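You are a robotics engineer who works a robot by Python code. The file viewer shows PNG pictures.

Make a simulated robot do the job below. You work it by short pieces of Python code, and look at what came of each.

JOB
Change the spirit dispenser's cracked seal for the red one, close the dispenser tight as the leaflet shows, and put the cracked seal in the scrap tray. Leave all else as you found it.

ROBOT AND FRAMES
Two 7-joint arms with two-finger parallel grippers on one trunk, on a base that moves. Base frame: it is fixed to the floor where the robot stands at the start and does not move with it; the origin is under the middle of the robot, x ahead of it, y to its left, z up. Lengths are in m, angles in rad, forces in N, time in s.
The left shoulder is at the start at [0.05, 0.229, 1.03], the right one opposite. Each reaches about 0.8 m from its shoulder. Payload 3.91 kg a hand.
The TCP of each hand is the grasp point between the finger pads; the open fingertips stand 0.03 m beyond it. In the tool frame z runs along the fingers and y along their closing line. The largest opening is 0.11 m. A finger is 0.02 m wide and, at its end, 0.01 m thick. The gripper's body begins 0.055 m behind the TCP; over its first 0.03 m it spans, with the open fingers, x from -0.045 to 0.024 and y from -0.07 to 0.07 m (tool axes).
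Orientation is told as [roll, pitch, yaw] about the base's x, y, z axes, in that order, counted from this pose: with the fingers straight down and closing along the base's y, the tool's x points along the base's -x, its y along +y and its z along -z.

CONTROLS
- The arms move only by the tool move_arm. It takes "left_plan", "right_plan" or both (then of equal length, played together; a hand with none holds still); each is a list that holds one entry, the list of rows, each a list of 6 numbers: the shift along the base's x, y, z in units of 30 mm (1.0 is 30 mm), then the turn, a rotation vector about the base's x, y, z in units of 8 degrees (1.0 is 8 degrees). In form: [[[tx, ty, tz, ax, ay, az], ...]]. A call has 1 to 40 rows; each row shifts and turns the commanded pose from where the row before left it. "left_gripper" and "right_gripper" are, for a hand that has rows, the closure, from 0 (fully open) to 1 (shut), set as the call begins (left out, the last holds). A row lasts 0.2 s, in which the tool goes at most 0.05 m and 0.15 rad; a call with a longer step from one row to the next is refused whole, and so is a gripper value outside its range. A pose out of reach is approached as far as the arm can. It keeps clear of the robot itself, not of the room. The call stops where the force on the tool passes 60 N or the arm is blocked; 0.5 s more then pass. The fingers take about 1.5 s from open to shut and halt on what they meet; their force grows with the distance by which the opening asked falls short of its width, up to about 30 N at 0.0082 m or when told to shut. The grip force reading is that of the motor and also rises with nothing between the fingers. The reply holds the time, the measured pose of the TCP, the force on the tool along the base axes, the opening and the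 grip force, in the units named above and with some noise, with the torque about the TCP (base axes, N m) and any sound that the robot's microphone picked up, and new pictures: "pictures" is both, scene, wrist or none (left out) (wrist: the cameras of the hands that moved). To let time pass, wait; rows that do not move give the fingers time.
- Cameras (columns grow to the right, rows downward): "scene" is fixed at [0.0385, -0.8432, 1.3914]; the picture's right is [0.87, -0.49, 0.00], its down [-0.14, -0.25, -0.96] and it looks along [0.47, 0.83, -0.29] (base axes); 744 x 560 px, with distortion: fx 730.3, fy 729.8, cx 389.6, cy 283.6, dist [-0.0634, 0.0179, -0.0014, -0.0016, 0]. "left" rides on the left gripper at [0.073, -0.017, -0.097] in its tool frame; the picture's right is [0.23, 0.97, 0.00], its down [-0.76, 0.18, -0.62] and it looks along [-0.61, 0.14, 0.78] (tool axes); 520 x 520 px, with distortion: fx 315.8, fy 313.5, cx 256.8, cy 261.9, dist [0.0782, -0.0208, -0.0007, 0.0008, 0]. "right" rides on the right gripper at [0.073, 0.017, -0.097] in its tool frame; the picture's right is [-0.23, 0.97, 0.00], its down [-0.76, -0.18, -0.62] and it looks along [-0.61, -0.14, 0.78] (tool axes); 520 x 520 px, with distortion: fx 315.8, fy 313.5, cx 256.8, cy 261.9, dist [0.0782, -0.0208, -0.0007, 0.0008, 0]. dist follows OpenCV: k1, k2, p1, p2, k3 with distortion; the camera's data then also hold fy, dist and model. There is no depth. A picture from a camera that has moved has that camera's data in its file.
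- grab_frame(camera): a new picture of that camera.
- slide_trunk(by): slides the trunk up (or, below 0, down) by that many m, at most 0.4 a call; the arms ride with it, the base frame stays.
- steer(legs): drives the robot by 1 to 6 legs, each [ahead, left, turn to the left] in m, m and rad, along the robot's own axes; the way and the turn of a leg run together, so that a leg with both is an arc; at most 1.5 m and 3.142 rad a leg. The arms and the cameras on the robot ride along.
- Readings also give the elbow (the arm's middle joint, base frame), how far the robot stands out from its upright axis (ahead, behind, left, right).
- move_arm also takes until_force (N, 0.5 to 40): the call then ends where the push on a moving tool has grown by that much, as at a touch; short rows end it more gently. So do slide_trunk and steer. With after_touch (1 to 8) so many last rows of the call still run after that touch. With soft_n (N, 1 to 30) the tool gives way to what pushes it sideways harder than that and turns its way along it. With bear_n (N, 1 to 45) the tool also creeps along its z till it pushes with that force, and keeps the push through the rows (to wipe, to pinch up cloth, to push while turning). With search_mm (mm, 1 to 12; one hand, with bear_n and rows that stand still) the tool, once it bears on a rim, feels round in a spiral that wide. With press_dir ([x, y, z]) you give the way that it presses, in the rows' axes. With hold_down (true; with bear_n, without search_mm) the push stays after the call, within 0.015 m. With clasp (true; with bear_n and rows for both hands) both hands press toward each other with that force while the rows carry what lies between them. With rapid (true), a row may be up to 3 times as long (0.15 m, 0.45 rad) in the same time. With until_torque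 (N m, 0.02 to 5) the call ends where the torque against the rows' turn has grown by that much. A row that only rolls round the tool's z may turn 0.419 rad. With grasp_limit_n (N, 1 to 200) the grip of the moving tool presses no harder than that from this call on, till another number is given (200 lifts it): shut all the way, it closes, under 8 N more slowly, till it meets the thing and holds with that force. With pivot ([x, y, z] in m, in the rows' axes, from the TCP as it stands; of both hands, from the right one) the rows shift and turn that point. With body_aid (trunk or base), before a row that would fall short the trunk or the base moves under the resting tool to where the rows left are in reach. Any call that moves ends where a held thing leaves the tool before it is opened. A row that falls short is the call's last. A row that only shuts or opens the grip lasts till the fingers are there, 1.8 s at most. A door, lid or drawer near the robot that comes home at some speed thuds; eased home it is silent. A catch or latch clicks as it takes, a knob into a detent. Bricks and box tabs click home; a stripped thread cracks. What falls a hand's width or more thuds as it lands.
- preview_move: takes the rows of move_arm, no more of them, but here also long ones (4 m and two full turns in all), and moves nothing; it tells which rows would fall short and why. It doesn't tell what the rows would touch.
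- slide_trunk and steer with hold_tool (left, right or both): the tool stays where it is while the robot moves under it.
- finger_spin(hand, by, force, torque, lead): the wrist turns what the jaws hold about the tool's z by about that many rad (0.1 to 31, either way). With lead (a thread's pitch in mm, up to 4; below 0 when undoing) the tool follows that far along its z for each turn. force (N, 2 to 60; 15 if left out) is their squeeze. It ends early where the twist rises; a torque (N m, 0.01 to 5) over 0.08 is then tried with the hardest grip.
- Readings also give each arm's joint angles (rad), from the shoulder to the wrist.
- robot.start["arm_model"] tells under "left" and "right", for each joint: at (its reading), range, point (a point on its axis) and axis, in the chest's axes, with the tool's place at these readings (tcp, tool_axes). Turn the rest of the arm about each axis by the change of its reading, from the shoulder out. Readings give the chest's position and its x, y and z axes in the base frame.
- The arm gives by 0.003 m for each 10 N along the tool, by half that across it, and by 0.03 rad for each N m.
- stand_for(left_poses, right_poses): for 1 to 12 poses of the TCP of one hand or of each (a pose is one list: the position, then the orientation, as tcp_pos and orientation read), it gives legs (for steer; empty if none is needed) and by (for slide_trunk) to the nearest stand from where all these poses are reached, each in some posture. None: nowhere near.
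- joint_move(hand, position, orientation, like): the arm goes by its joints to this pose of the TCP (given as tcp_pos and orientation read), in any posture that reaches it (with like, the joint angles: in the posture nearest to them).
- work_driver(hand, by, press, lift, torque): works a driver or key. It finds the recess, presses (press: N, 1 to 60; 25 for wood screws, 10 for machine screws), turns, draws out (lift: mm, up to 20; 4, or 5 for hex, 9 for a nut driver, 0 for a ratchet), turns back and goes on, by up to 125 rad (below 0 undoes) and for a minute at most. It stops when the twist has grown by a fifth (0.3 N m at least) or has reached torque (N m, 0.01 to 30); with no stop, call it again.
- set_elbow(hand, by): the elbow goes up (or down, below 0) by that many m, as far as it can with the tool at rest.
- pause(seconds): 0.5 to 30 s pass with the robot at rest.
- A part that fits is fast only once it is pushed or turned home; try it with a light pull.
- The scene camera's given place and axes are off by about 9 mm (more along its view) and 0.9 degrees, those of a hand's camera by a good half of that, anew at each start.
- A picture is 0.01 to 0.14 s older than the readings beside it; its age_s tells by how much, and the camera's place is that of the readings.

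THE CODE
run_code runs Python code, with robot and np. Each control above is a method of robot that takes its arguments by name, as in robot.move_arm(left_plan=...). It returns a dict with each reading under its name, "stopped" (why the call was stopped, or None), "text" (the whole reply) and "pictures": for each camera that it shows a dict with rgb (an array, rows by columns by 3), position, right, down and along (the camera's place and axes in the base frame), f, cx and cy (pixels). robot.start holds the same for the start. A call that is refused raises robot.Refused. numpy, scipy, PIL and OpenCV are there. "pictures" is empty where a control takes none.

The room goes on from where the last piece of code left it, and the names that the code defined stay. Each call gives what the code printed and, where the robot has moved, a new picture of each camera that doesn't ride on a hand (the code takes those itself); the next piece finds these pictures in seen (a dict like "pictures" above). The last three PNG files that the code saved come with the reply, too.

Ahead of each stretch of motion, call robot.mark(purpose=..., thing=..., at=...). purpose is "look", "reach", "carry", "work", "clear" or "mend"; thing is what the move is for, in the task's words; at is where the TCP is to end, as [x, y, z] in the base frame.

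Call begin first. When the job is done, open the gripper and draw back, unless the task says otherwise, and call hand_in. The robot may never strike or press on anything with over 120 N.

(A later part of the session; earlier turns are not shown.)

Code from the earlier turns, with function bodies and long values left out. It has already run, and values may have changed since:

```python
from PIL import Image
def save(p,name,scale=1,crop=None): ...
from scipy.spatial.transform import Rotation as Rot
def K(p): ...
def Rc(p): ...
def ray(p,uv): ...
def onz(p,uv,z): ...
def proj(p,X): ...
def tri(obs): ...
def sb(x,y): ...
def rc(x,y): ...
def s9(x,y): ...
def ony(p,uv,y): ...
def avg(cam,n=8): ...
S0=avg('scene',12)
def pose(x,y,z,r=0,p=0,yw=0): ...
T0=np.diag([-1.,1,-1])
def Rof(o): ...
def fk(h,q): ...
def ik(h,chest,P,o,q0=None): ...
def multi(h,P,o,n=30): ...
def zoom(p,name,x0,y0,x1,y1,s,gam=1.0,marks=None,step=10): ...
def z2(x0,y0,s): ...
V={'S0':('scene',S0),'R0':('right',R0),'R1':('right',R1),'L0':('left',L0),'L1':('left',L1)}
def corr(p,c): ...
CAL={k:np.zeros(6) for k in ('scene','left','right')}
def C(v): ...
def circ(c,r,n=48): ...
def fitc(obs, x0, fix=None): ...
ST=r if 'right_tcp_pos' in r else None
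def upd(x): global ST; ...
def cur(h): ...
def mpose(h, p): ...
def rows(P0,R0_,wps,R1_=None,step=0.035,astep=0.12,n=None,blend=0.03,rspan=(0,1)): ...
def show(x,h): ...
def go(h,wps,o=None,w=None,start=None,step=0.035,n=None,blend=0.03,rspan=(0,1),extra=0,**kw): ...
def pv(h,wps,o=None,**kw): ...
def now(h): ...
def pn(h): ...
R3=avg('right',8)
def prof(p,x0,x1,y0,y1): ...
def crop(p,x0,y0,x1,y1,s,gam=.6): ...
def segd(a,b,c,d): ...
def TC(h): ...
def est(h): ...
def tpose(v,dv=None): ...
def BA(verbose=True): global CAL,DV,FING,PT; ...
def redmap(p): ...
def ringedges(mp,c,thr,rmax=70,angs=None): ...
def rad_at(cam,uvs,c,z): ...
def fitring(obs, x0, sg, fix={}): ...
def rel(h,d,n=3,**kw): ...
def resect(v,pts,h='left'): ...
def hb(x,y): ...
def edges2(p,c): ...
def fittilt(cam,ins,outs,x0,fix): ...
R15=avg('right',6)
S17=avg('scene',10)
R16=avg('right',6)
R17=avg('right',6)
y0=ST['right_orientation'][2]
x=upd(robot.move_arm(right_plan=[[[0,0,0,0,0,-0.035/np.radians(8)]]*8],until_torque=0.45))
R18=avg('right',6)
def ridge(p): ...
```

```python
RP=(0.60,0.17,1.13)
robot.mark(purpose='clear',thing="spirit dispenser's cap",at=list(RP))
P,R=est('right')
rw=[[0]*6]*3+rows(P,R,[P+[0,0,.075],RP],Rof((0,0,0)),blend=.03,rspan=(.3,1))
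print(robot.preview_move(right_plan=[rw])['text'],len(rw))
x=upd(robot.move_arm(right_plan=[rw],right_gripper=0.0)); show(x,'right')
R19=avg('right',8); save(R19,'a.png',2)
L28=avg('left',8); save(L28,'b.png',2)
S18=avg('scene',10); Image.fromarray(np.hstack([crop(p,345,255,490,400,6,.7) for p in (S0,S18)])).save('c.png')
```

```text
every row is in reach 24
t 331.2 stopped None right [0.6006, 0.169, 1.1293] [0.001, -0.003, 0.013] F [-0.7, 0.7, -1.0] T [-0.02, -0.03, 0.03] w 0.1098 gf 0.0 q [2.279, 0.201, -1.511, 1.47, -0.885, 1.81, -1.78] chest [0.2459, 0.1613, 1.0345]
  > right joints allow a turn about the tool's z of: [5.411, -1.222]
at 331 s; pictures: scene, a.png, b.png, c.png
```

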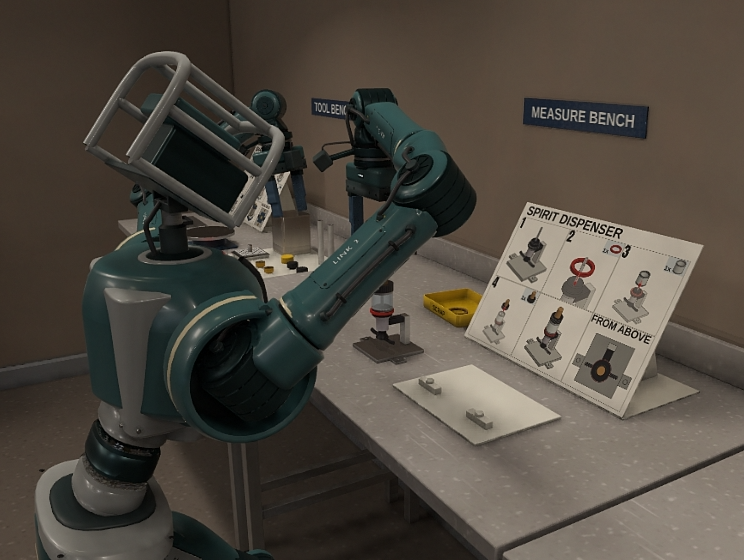

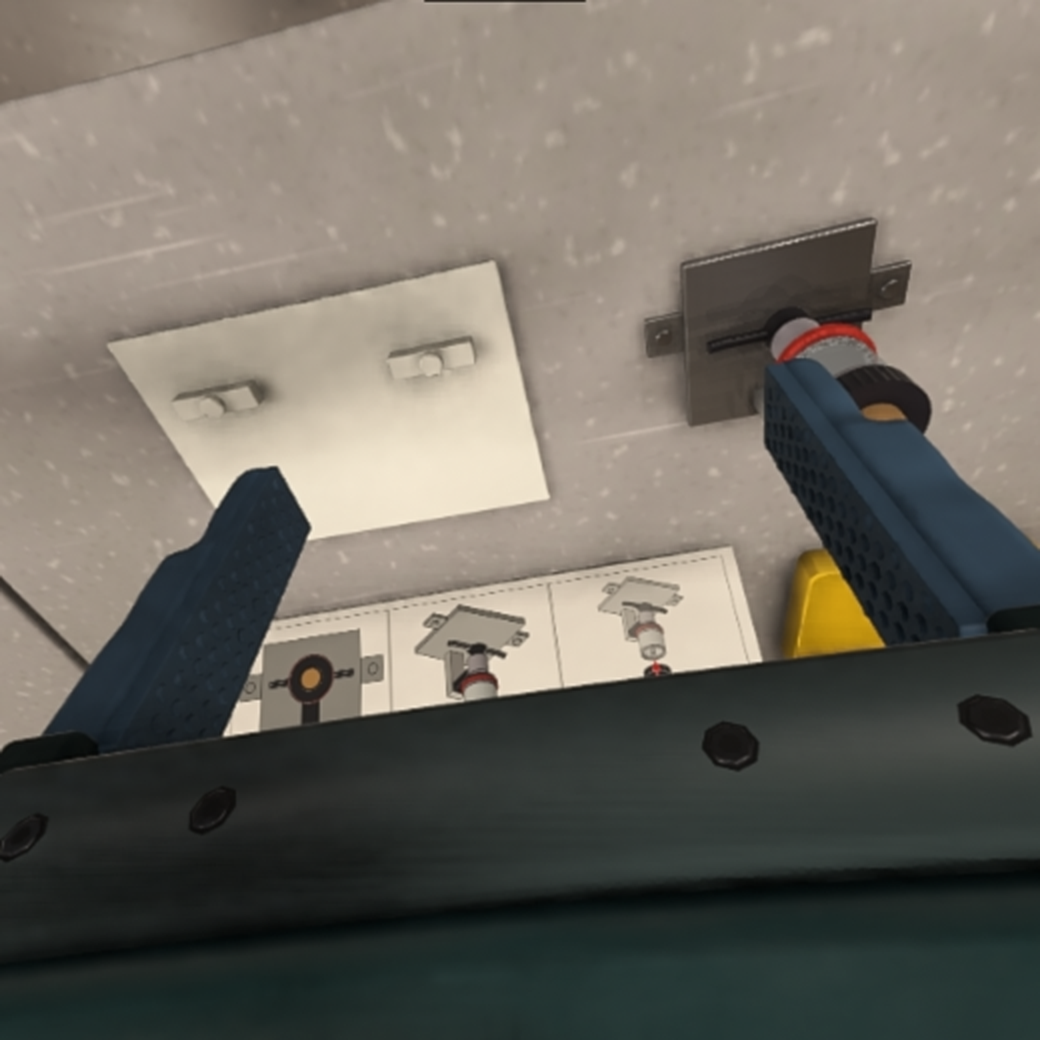

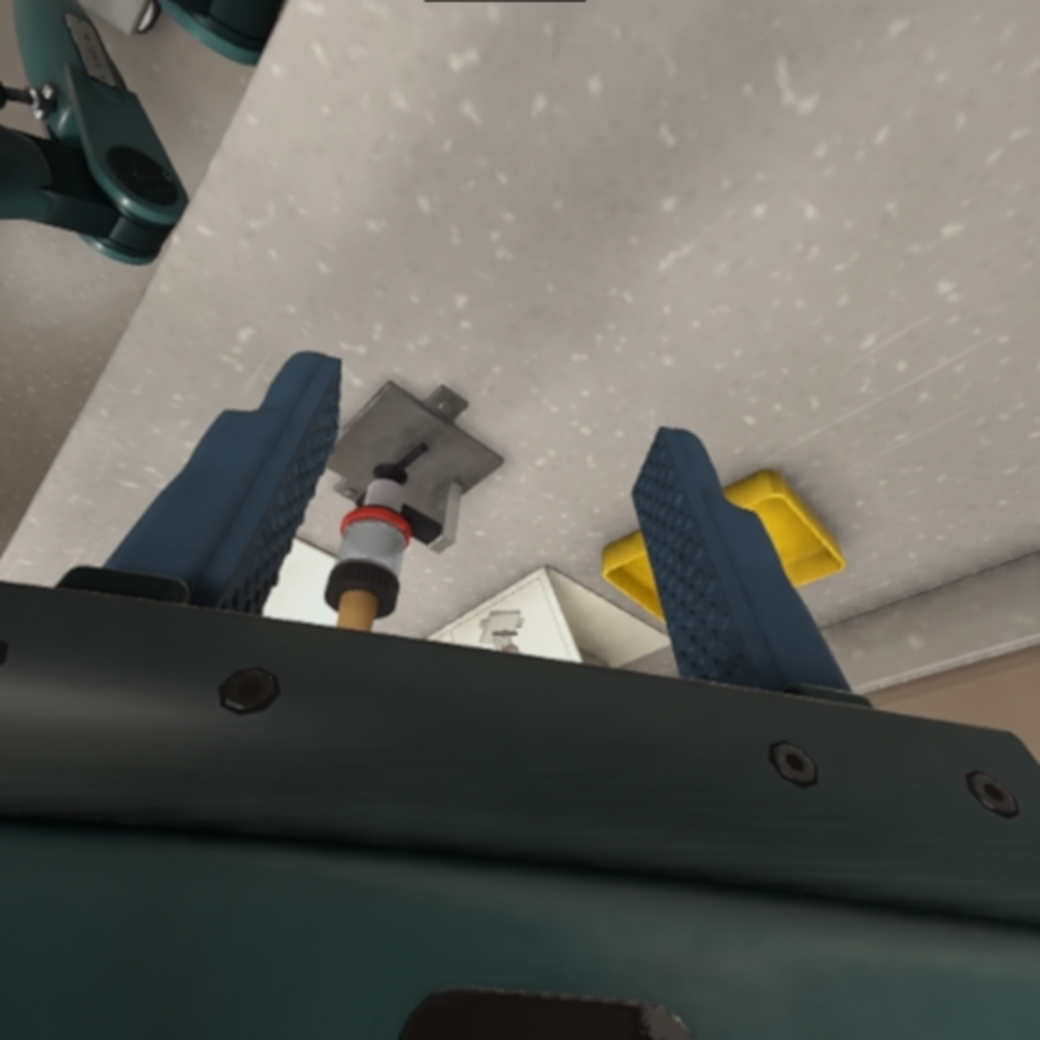

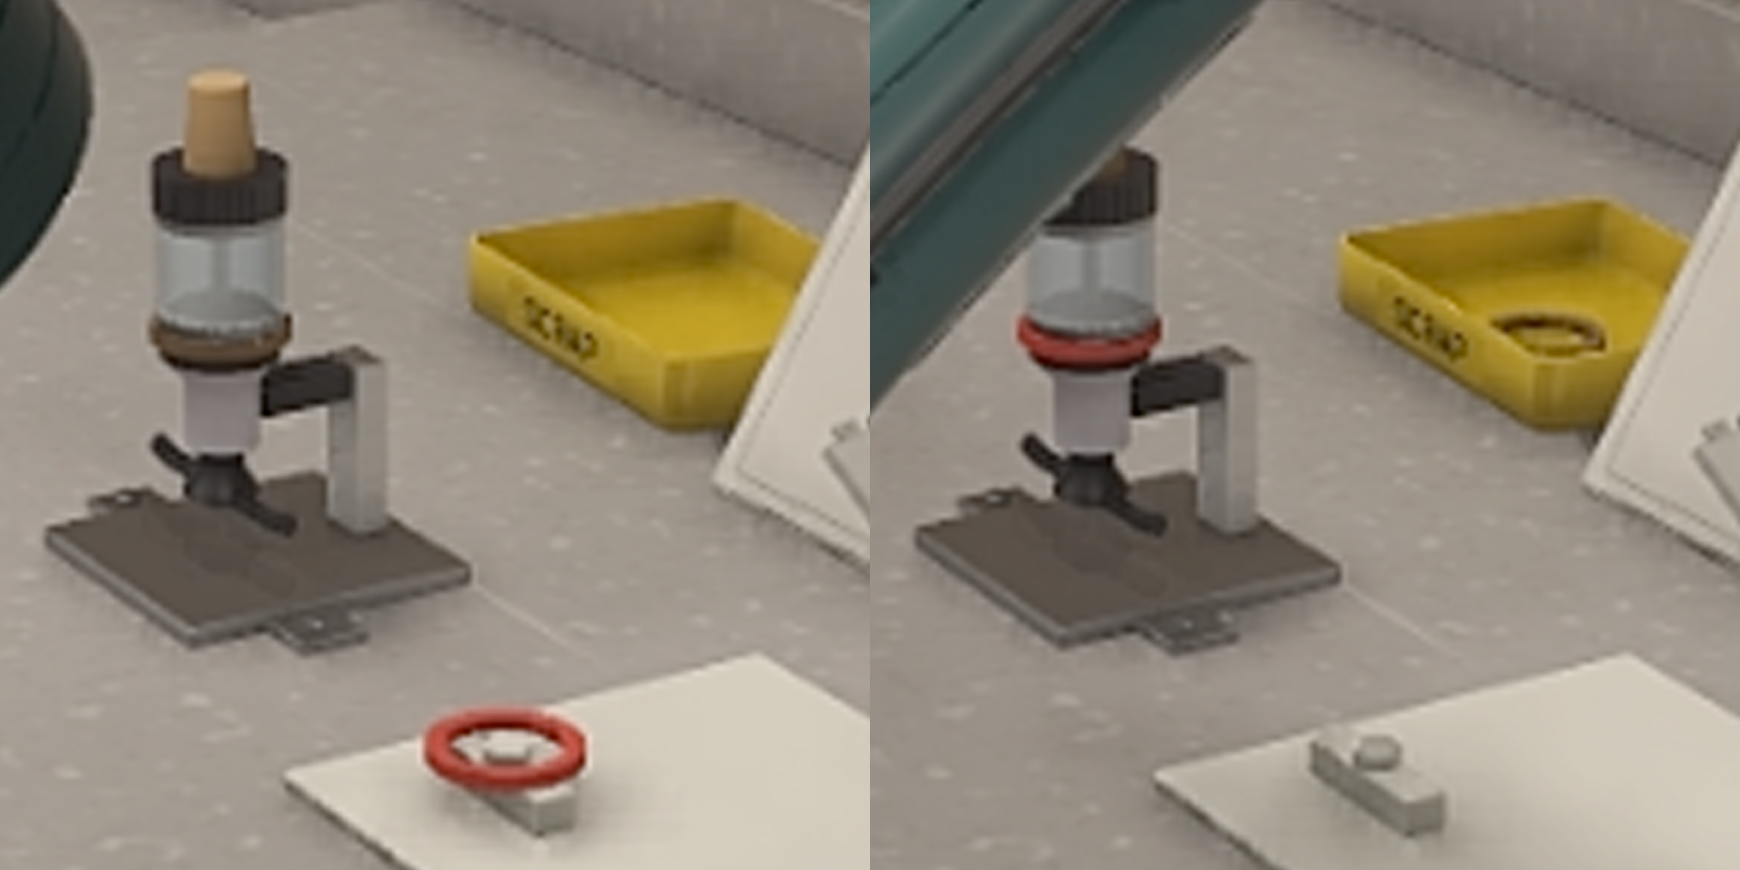

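Request:
hand_in()

```text
Handed in.
```

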